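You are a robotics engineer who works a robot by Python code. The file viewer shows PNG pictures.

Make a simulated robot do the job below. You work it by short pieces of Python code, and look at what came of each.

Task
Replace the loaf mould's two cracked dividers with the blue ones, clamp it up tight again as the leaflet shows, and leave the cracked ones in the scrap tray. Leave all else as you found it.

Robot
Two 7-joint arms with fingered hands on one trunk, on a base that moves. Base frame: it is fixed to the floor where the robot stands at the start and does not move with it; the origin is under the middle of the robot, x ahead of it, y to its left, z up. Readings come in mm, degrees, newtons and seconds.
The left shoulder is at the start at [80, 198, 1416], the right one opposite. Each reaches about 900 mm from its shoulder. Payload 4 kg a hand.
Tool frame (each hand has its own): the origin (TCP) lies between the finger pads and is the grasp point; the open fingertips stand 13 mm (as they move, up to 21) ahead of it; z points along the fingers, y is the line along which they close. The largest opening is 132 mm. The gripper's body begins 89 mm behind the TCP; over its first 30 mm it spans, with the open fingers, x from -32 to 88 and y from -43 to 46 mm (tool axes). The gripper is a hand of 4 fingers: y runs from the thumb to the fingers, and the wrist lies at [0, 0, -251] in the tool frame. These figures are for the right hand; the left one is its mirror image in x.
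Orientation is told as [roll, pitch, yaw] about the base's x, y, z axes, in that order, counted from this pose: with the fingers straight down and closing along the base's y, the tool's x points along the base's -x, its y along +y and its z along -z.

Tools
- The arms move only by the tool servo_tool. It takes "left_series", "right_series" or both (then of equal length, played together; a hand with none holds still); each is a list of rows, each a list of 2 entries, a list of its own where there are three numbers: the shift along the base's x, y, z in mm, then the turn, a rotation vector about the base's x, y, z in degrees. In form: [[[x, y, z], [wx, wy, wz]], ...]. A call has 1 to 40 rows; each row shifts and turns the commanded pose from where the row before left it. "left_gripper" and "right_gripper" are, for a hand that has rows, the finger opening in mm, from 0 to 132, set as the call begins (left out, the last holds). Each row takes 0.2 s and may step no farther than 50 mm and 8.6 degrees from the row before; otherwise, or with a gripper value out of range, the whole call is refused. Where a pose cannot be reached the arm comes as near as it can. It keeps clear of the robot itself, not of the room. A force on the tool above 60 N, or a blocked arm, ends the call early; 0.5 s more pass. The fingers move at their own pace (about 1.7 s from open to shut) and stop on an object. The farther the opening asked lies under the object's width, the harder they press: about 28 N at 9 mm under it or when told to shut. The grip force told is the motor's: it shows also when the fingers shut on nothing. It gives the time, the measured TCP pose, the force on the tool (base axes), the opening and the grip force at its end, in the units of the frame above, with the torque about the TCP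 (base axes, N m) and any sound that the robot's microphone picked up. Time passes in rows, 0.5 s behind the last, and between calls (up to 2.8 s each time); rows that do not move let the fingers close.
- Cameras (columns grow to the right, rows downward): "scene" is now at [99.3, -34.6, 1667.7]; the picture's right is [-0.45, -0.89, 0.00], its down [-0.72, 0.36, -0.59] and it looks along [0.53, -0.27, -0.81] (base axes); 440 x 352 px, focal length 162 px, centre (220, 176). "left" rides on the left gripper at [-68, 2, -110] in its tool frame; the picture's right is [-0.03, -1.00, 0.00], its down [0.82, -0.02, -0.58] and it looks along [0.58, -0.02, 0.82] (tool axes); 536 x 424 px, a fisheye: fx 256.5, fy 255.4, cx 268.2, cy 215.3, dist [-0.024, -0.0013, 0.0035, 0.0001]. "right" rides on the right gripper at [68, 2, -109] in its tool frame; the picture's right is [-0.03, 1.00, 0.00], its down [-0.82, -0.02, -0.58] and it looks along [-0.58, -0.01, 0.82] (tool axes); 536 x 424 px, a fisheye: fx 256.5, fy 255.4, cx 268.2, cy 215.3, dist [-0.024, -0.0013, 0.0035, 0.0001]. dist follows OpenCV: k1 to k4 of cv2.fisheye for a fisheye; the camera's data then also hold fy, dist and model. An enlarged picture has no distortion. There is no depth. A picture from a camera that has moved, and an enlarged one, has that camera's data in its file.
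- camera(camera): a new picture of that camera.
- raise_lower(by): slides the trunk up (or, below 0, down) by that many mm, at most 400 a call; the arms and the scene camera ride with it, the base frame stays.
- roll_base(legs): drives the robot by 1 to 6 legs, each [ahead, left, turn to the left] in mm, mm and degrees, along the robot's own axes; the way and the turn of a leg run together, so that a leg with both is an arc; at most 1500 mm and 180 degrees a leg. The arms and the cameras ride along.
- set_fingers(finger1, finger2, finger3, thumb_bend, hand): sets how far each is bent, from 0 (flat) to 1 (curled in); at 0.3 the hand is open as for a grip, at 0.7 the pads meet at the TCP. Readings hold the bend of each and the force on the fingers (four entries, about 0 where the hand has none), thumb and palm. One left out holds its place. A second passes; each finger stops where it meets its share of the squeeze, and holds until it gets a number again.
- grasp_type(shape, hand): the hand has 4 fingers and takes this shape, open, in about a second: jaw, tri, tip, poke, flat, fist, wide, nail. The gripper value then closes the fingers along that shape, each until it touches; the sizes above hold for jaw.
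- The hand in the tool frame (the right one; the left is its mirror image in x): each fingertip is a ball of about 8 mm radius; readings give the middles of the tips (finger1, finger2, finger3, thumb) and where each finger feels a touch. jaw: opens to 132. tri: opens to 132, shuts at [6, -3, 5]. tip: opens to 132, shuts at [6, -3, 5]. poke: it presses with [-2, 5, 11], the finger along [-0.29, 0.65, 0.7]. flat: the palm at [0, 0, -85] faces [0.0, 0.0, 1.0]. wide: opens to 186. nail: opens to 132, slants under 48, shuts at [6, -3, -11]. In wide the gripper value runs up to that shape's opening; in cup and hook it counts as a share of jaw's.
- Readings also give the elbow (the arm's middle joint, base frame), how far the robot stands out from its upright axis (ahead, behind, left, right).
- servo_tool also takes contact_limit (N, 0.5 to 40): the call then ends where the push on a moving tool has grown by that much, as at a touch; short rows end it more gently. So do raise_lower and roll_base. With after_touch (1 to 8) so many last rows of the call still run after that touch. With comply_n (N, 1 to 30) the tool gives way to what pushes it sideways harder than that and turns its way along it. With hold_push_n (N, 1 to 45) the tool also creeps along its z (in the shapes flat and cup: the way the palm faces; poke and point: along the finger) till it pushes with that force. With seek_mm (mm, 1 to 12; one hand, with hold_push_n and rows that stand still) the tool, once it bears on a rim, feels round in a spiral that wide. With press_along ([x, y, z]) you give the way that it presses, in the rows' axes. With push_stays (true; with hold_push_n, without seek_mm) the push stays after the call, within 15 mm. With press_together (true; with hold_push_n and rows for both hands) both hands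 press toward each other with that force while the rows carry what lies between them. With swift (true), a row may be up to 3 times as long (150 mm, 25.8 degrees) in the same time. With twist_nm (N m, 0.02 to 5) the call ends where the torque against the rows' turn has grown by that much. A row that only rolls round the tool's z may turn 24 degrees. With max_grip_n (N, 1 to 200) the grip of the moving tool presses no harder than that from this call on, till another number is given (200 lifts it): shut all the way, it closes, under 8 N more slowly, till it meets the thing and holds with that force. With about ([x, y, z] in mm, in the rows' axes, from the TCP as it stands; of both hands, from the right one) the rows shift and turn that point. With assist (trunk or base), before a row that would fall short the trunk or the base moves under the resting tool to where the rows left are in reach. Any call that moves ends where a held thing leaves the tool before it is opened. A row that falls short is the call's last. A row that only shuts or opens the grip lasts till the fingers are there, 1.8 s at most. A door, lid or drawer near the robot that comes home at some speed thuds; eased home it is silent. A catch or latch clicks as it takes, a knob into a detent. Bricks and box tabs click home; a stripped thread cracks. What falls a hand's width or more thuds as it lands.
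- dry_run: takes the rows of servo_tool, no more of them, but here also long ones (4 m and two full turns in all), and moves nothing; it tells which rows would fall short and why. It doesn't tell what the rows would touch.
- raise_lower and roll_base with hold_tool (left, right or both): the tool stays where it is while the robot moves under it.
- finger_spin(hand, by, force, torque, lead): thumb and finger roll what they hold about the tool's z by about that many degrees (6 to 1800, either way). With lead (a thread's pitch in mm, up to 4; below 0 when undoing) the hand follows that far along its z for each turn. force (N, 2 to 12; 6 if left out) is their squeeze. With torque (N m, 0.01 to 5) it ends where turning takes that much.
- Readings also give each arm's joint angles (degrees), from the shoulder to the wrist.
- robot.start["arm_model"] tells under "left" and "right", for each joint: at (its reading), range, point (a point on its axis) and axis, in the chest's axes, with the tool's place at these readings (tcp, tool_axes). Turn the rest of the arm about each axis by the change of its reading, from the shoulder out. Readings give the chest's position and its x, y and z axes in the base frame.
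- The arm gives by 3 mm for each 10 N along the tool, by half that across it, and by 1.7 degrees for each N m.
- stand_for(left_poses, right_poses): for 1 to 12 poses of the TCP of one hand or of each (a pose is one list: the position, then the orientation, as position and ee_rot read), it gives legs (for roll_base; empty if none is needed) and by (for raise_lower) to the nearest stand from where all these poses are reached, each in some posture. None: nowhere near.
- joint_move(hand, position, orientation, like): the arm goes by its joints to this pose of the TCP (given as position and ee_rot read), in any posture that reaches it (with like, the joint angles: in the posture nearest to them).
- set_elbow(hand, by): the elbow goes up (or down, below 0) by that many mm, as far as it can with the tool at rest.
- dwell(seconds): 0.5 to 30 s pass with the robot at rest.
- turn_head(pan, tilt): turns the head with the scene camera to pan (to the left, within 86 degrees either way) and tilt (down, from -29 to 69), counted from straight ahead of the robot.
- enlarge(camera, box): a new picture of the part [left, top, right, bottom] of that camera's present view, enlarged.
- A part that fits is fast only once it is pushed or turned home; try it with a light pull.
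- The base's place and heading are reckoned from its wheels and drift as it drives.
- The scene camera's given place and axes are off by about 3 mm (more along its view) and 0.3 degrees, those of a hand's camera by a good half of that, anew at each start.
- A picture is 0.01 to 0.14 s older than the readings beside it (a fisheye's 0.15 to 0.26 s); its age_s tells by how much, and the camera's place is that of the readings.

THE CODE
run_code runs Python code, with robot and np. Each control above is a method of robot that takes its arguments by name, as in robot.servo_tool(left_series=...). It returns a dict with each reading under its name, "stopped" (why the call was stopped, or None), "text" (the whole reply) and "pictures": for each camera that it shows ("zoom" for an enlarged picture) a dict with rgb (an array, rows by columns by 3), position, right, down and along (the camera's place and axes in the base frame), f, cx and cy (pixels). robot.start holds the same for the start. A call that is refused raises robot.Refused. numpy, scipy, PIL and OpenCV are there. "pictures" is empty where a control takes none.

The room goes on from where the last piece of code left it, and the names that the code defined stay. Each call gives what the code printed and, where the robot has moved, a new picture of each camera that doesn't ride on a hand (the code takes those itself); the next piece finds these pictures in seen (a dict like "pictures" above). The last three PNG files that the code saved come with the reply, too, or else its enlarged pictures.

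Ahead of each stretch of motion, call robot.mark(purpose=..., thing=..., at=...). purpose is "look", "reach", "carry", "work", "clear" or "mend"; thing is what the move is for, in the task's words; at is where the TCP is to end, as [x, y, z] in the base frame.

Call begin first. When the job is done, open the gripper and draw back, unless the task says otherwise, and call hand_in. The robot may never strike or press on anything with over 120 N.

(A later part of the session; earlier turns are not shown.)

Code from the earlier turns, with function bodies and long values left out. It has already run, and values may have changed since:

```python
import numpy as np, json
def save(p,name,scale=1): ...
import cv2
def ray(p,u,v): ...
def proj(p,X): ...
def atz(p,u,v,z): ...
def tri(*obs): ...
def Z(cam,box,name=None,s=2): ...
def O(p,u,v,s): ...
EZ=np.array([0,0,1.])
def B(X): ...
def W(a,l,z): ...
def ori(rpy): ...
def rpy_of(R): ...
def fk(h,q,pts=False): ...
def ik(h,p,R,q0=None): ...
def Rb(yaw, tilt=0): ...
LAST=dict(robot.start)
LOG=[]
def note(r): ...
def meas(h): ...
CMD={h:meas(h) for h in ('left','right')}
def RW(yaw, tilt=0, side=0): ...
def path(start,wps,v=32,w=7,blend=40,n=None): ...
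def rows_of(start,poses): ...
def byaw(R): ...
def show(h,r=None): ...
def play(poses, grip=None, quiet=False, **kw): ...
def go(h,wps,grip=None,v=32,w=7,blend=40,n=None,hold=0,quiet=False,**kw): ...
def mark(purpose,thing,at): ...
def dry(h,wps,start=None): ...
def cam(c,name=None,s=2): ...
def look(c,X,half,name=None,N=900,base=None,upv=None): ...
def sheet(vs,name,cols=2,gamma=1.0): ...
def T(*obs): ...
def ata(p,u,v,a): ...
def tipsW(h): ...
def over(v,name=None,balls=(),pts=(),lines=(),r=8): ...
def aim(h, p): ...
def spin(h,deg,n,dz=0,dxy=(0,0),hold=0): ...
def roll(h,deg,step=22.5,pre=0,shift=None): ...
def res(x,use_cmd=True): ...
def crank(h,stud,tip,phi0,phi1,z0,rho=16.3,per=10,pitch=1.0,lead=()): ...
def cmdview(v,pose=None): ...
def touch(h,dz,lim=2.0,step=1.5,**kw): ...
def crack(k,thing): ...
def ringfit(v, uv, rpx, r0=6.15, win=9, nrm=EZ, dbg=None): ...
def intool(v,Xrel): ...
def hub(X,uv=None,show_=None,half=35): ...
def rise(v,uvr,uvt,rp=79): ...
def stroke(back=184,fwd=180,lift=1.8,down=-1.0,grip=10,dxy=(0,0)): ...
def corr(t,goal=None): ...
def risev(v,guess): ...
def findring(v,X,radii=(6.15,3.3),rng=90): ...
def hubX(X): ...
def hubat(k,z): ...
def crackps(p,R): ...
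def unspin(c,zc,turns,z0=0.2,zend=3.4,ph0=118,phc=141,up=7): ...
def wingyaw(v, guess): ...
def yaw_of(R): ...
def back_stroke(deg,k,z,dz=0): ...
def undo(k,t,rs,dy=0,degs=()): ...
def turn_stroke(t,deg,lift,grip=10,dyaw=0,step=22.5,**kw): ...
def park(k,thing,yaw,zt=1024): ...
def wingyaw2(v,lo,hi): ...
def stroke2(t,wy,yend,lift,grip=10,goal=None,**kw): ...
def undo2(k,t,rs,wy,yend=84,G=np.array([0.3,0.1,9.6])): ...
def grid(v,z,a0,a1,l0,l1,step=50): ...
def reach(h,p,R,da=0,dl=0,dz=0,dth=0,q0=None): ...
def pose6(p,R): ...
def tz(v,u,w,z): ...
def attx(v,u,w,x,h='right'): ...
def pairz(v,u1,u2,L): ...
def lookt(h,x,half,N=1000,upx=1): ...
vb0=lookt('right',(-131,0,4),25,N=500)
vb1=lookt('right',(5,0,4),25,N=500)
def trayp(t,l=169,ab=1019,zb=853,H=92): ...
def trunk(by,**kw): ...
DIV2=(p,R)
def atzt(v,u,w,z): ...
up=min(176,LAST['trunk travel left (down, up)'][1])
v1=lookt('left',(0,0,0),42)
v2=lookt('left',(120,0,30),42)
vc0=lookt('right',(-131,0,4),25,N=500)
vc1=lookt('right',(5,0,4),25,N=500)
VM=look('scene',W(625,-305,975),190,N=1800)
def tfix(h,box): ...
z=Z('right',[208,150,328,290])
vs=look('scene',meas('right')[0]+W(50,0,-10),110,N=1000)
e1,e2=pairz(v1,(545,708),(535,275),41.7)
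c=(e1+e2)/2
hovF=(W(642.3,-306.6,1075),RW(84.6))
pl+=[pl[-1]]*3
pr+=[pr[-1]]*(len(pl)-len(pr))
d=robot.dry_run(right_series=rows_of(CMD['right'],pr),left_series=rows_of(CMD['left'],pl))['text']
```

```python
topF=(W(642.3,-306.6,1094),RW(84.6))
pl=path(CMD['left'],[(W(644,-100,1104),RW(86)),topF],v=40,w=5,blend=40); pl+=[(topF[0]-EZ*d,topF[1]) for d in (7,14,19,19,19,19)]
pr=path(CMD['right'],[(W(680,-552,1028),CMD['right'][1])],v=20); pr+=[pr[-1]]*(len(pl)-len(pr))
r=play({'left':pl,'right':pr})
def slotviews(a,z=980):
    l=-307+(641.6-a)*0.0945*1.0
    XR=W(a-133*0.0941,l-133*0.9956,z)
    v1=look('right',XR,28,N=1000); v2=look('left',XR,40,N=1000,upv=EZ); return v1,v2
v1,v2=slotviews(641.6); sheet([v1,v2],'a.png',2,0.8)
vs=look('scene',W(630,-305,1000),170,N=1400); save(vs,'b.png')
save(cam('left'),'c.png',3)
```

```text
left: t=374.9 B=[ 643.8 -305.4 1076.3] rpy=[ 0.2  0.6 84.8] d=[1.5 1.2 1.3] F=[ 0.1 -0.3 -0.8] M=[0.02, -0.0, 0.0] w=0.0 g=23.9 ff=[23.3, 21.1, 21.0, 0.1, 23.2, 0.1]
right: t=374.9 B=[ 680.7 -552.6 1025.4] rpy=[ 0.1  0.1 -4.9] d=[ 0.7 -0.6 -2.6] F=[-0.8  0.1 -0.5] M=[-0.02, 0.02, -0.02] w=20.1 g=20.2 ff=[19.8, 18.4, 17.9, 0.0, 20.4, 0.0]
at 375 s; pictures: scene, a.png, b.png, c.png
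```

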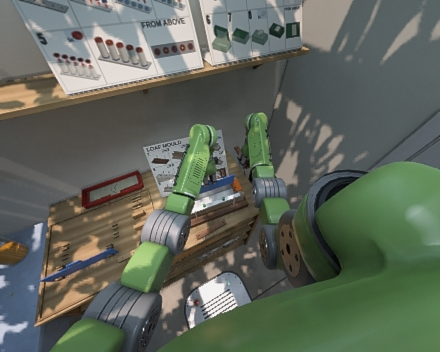

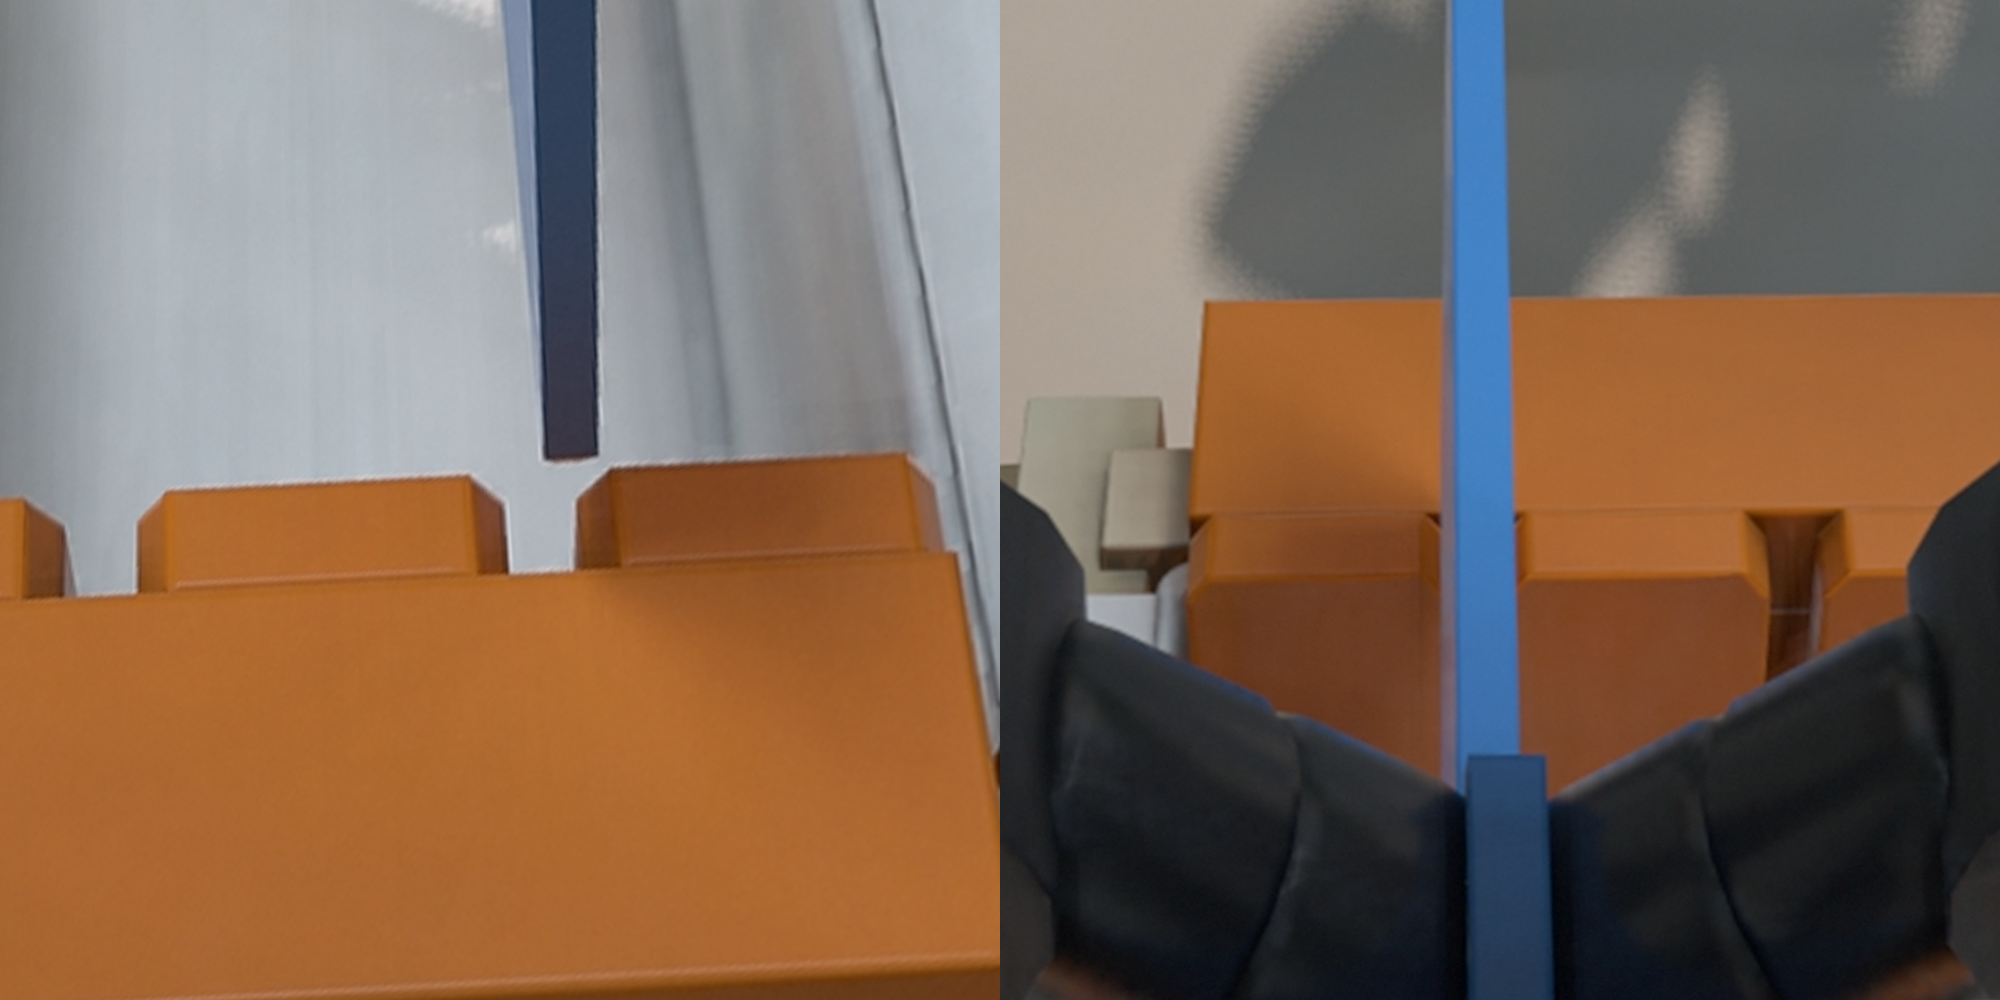

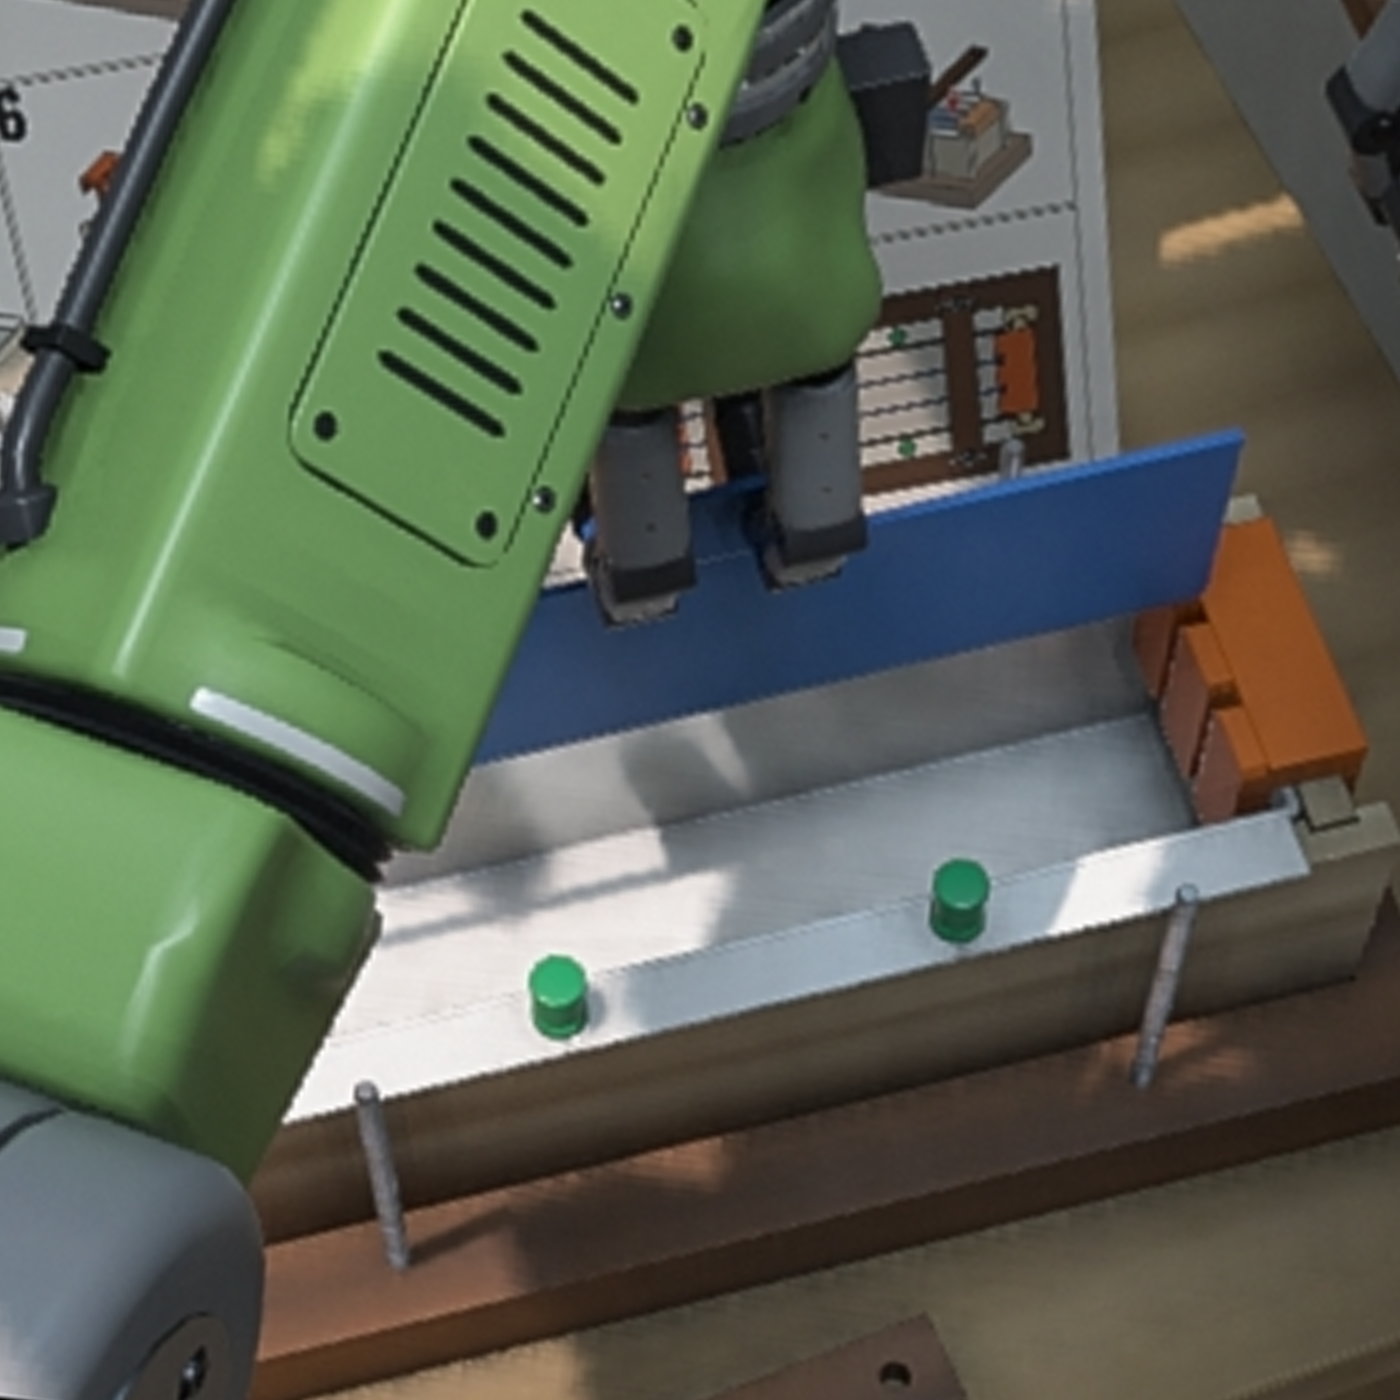

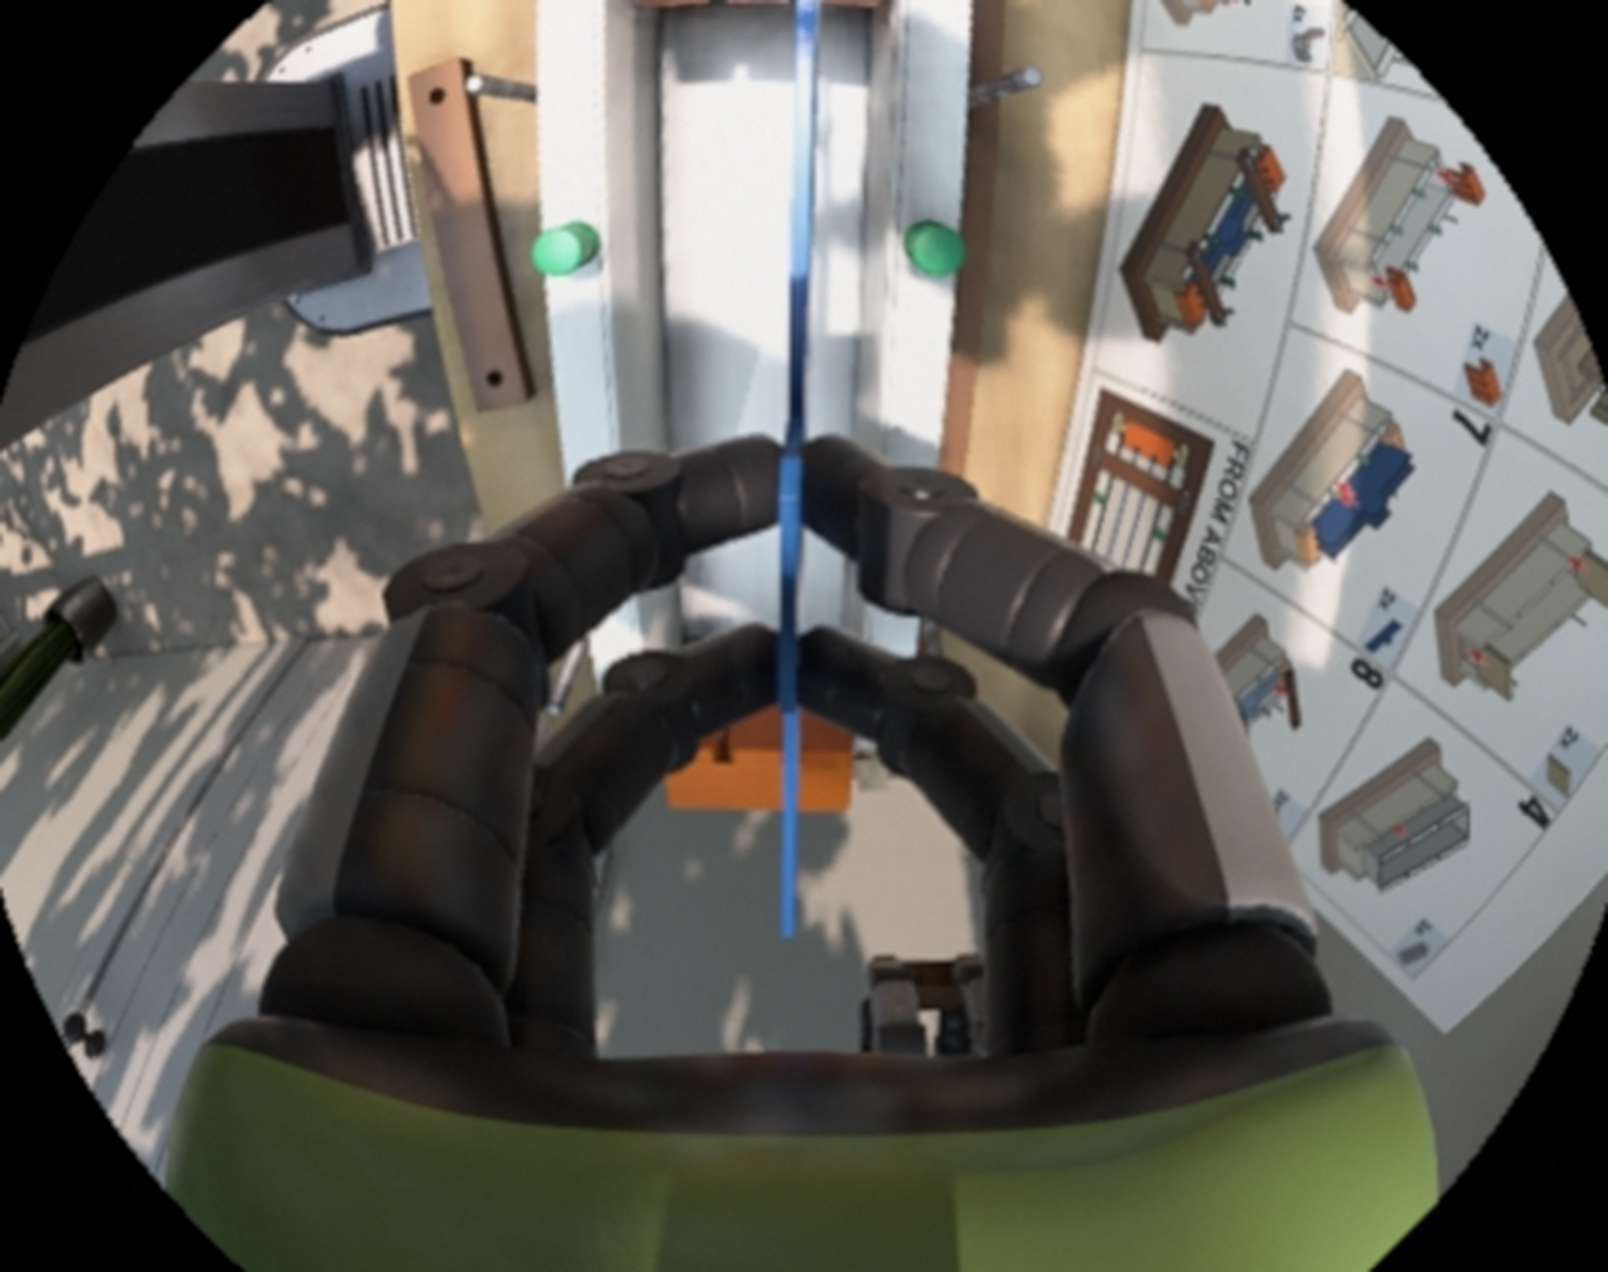

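```python
z1=Z('left',[200,0,320,60]); save(z1,'a.png',2)
# lengthwise: slot's back edge vs divider end
vs2=look('scene',W(629,-439,985),28,N=1000); save(vs2,'b.png')
for nm,u,w,zz in [('slotback R',541,573,977),('tooth front',541,470,976),('divcorner',571,459,984),('near slot',106,598,977)]: print(nm,B(atz(v1,u,w,zz)))
X,e=tri((v1,571,459),(vs,1207,590)); print(B(X),e)
for nm,u,w,zz in [('slotback R near slot',796,511,977),('left face',443,520,984),('tooth edges',422,514,976),('t2',530,513,976)]: X,tt=tz(v2,u,w,zz); print(nm,B(X),tt)
```

```text
slotback R [ 630.9 -442.7  977. ]
tooth front [ 632.2 -435.   976. ]
divcorner [ 633.  -440.1  984. ]
near slot [ 606.6 -440.5  977. ]
[ 630.2 -440.6  982. ] [3.3, 3.3]
slotback R near slot [ 605.  -438.6  977. ] [134.5  27.8  98.7]
left face [ 634.1 -433.6  984. ] [127.   -0.7  91.5]
tooth edges [ 635.1 -442.4  976. ] [135.5  -2.5  99.6]
t2 [ 626.4 -441.6  976. ] [135.5   6.3  99.7]
at 375 s; pictures: a.png, b.png
```

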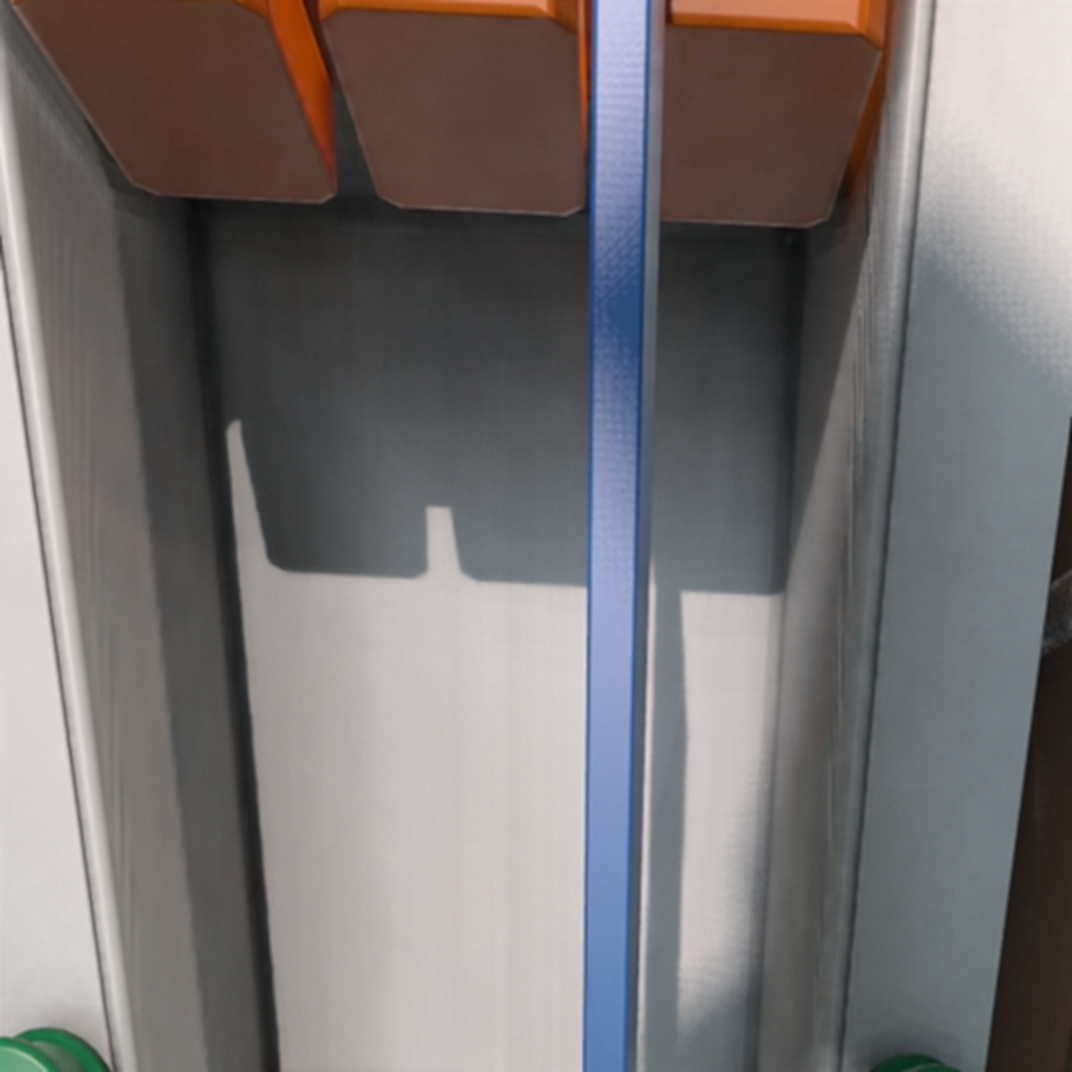

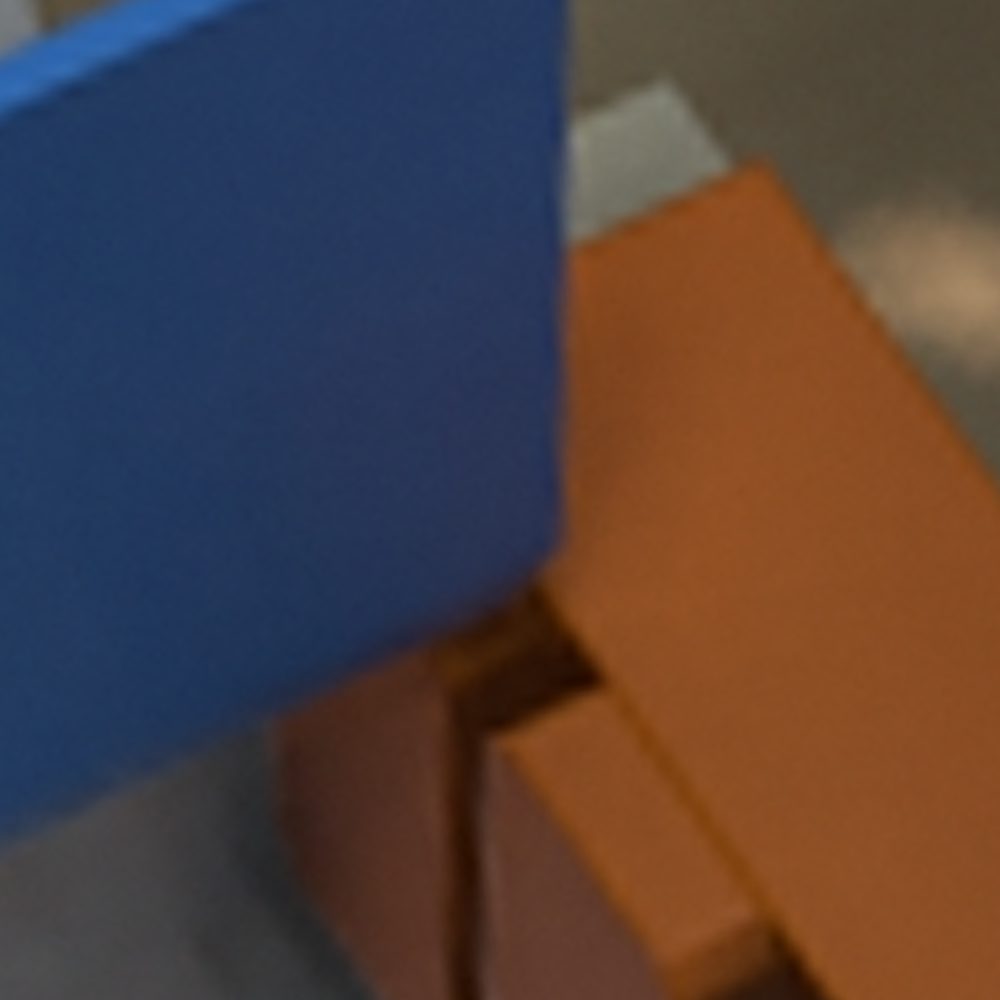

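```python
z1['cam']='left'; z1['tool']=meas('left')
def P2(u,w,z): return atzt(z1,(u+.5)/2-.5,(w+.5)/2-.5,z)
print('left mid tooth top corners',P2(337,10,99.6),P2(558,20,99.6),'far tooth',P2(868,32,99.6),'bottom edge',P2(664,30,92.5),P2(640,1000,92.5),'top',P2(592,30,20.7),P2(651,30,20.7))
print('right mid tooth top corners',atzt(v2,535,577,99.6),atzt(v2,748,575,99.6),'far tooth',atzt(v2,208,577,99.6),atzt(v2,418,577,99.6))
```

```text
left mid tooth top corners [-130.6   26.5   99.6] [-130.5    8.1   99.6] far tooth [-130.5  -17.9   99.6] bottom edge [-128.1   -0.7   92.5] [-62.8  -0.9  92.5] top [-106.7    4.    20.7] [-106.8    0.9   20.7]
right mid tooth top corners [128.3   6.5  99.6] [128.3  23.6  99.6] far tooth [128.7 -19.6  99.6] [128.5  -2.8  99.6]
at 375 s; pictures: none, as the robot has not moved
```

```python
p,R=CMD['left']; q=p+R@np.array([-0.7,2.4,0]); R2=RW(84.9)
mark('carry','blue divider (first)',np.r_[q[:2],984.5])
ps=[(q-EZ*d,R2) for d in (1,2,4,7,10,13,16,20)]
r=play({'left':ps},contact_limit=2.5)
v1,v2=slotviews(641.6); z1=Z('left',[200,0,320,60]); sheet([v1,cv2.resize(np.asarray(z1['rgb']),(1000,1000))],'a.png',2,0.8)
```

```text
left: t=376.9 B=[ 640.6 -304.  1055.8] rpy=[ 0.2  0.6 84.8] d=[0.7 1.7 0.8] F=[ 0.1  0.3 -0.5] M=[-0.02, -0.01, 0.01] w=0.0 g=24.3 ff=[23.2, 21.0, 21.1, 0.0, 23.2, 0.0]
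at 377 s; pictures: scene, a.png
```

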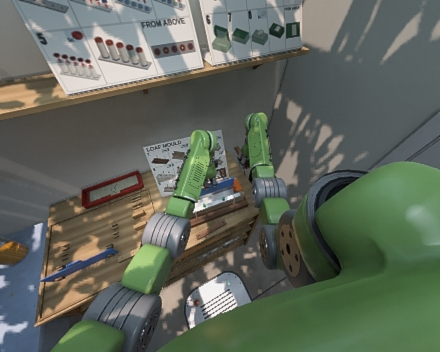

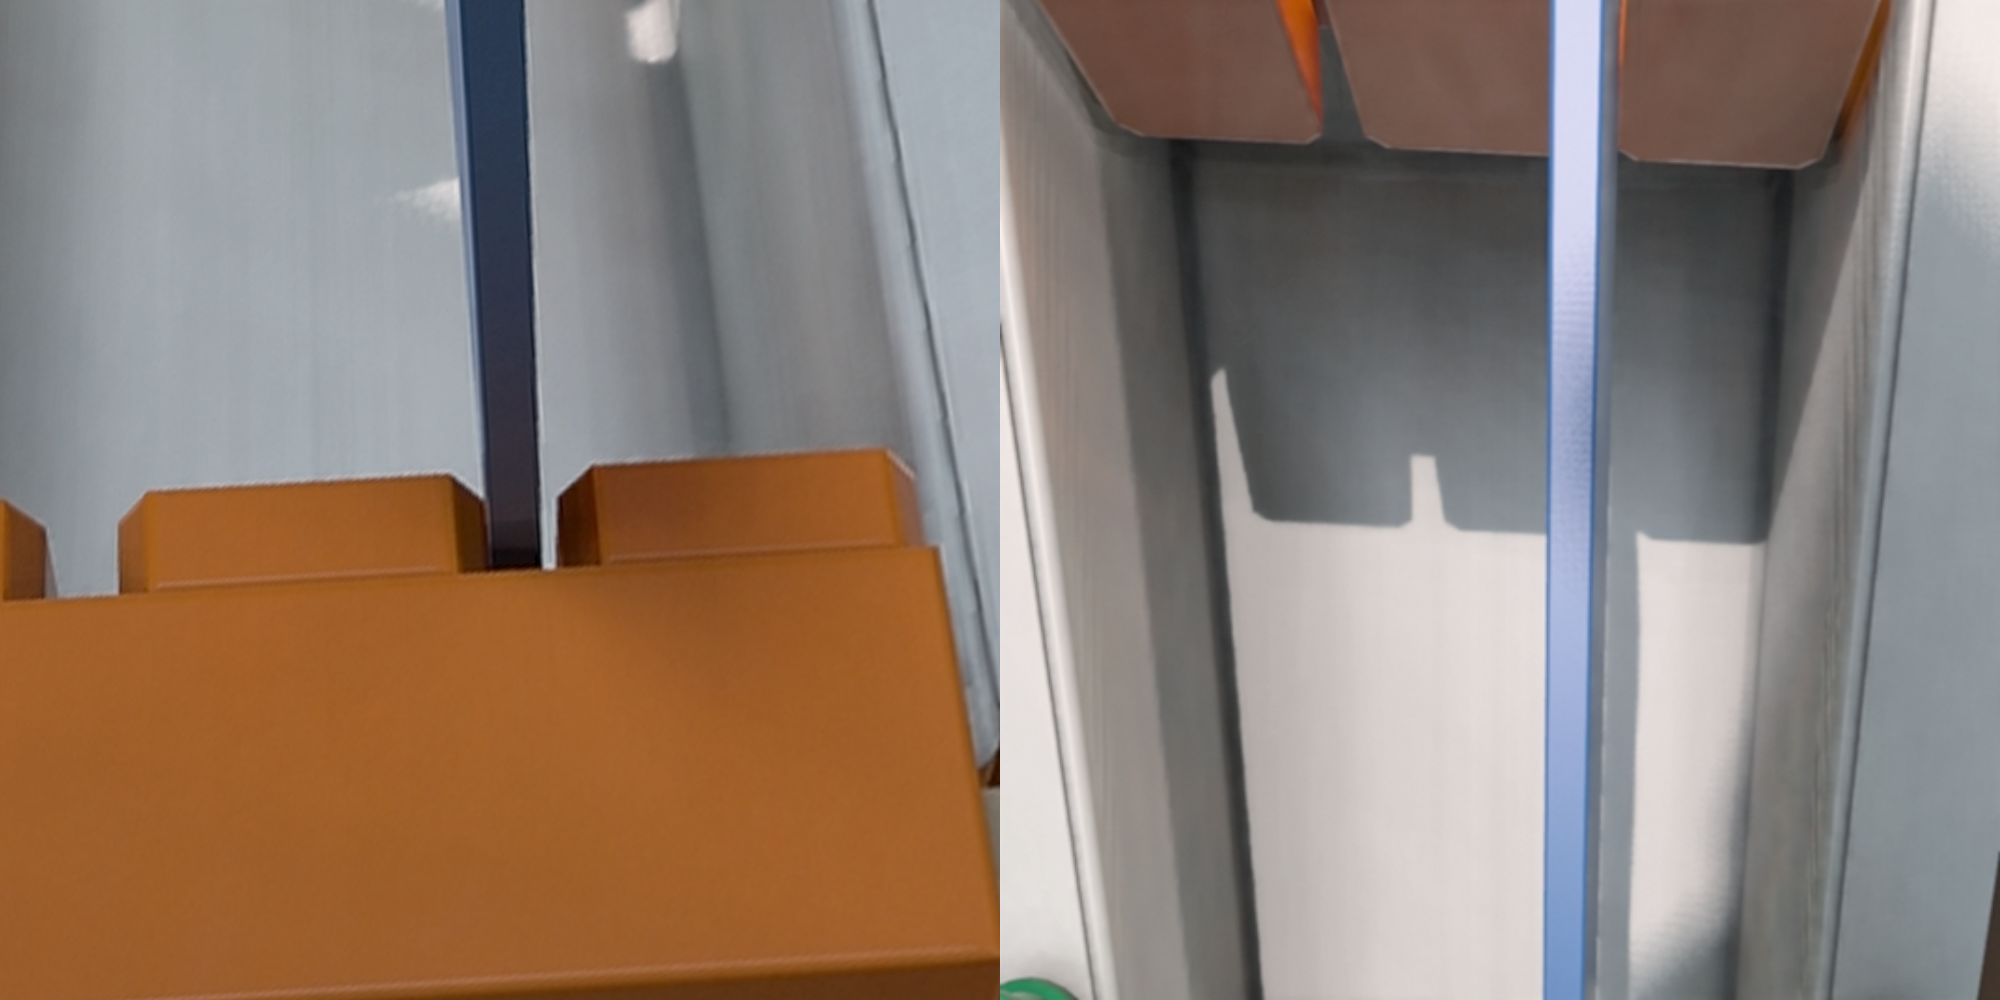

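```python
p,R=CMD['left']; n=16
ps=[(p-EZ*d+R@np.array([0,-2.2*min(1,d/55),0]),R) for d in list(np.linspace(5,65,13))+[68,70.5,73,75]]
r=play({'left':ps},contact_limit=3)
v1,v2=slotviews(641.6); v3=lookt('left',(0,0,0),42); v4=look('right',W(630,-400,975),70,N=1000); sheet([v3,v4],'a.png',2,0.8)
```

```text
left: t=380.8 B=[ 644.4 -304.9  985.8] rpy=[ 0.3  0.6 84.8] d=[0. 0. 0.] F=[-0.5  0.1 -1.1] M=[0.04, 0.02, 0.02] w=0.0 g=24.0 ff=[23.5, 21.0, 20.8, 0.0, 23.4, 0.0] STOP:stopped in row 17 (left hand): the force on the tool changed by as much as was asked; the commanded pose now lies on the row's line, as far along as the tool got
at 381 s; pictures: scene, a.png
```

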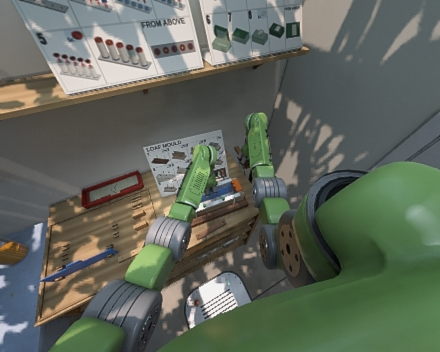

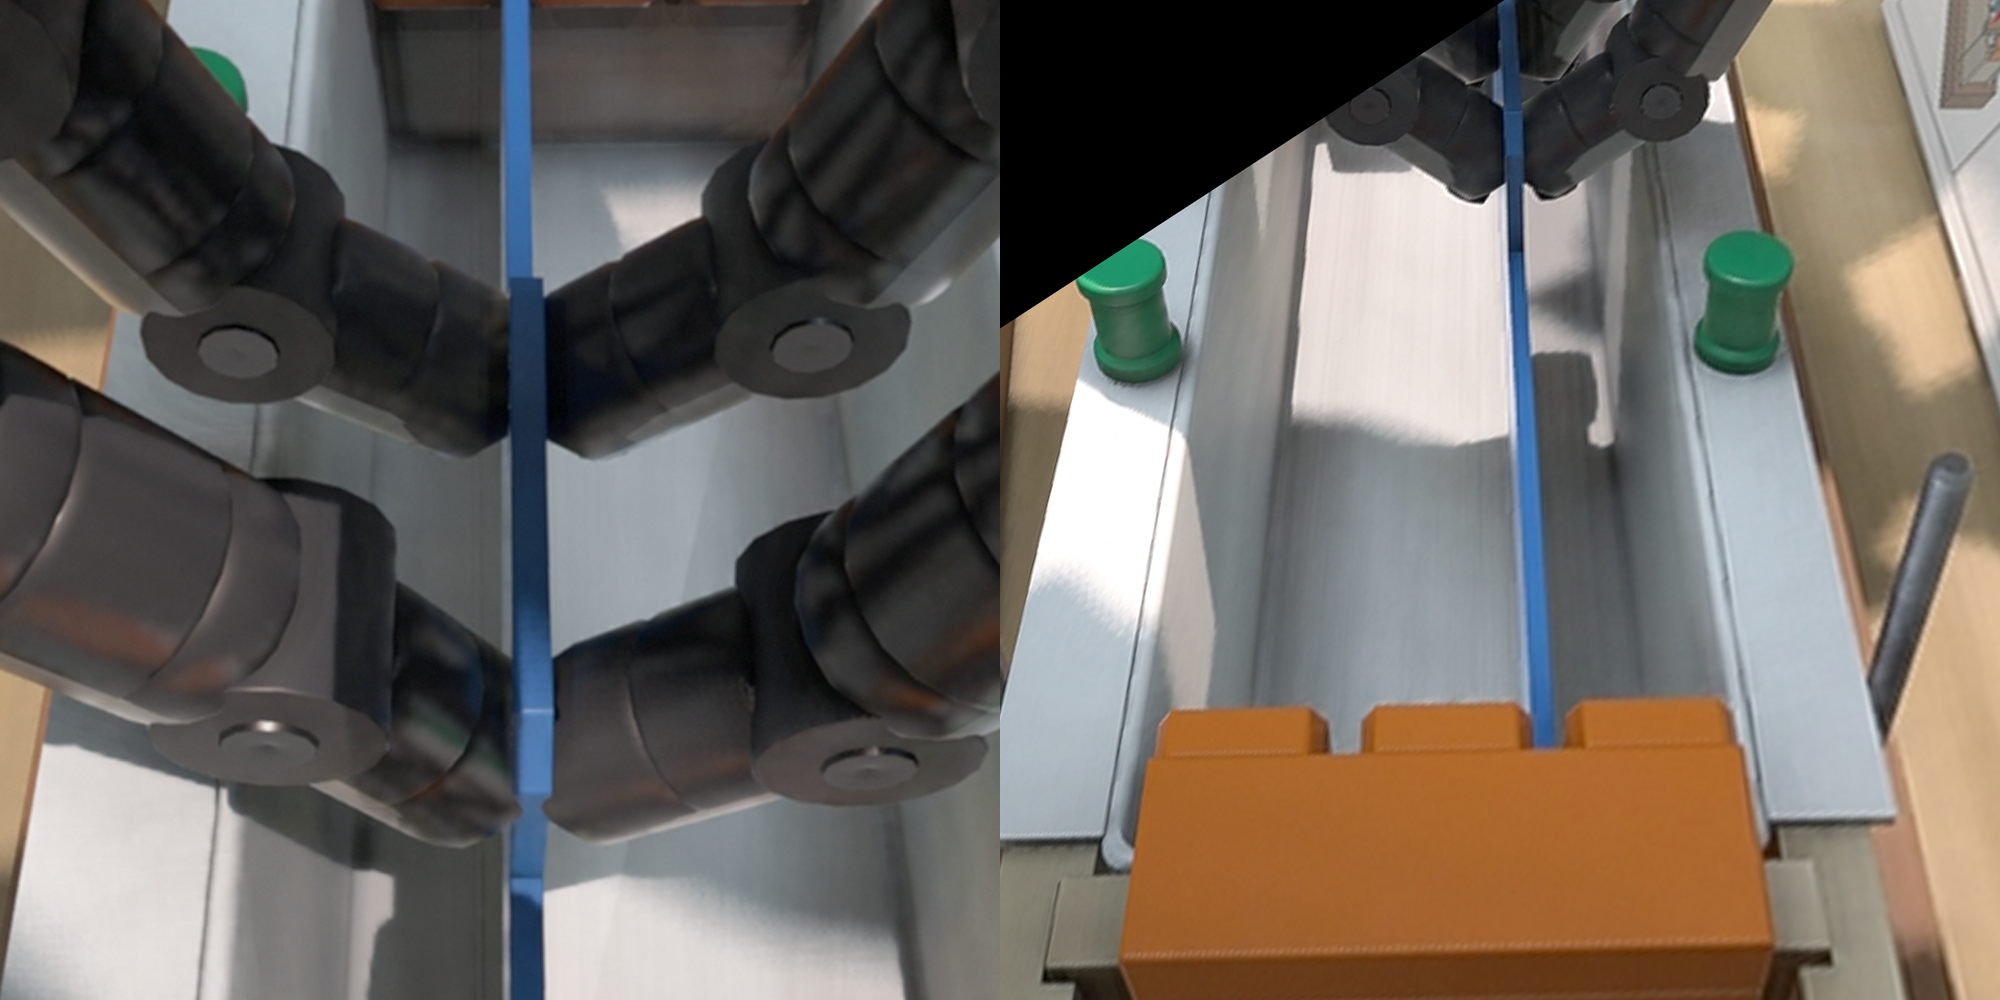

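```python
p,R=CMD['left']; b=B(p)
mark('clear','blue divider (first)',p+EZ*40)
r=play({'left':[(p,R)]*2},{'left':18})
wps=[(W(b[0],b[1],1028),R),(W(615,-60,1030),RW(88)),(W(604.5,305,1010),RW(90)),(W(604.5,320.4,974),RW(90))]
ps=path(CMD['left'],wps,v=42,w=5,blend=22); ps+=[ps[-1]]*3
print([np.round(B(x[0])).tolist() for x in ps[:5]])
d=robot.dry_run(left_series=rows_of(CMD['left'],ps))['text']; print(d[:60],len(ps)); assert d.startswith('every')
mark('reach','blue divider (second)',W(604.5,320.4,952))
r=play({'left':ps})
v1=lookt('left',(0,0,22),42); v4=look('right',W(630,-400,975),70,N=1000); sheet([v1,v4],'a.png',2,0.8)
VM=look('scene',W(625,-305,975),190,N=1800); save(VM,'c.png')
```

```text
left: t=383.1 B=[ 642.9 -305.2  986.5] rpy=[ 0.2  0.6 84.7] d=[-1.5 -0.3  0.7] F=[-0.1  0.6  0.2] M=[0.01, -0.04, -0.01] w=17.7 g=0.1 ff=[0.0, 0.1, 0.1, 0.1, 0.0, 0.0]
[[644.0, -305.0, 1001.0], [643.0, -293.0, 1027.0], [638.0, -253.0, 1028.0], [633.0, -214.0, 1029.0], [629.0, -174.0, 1029.0]]
every row is in reach
left fingertips at the last pose, as n 22
left: t=388.2 B=[604.3 318.1 972.7] rpy=[-0.1 -0.3 90.1] d=[-0.2 -2.3 -1.3] F=[-0.5 -0.2  0.3] M=[-0.02, 0.01, 0.01] w=17.7 g=0.1 ff=[0.1, 0.0, 0.0, 0.0, 0.1, 0.0]
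at 388 s; pictures: scene, a.png, c.png
```

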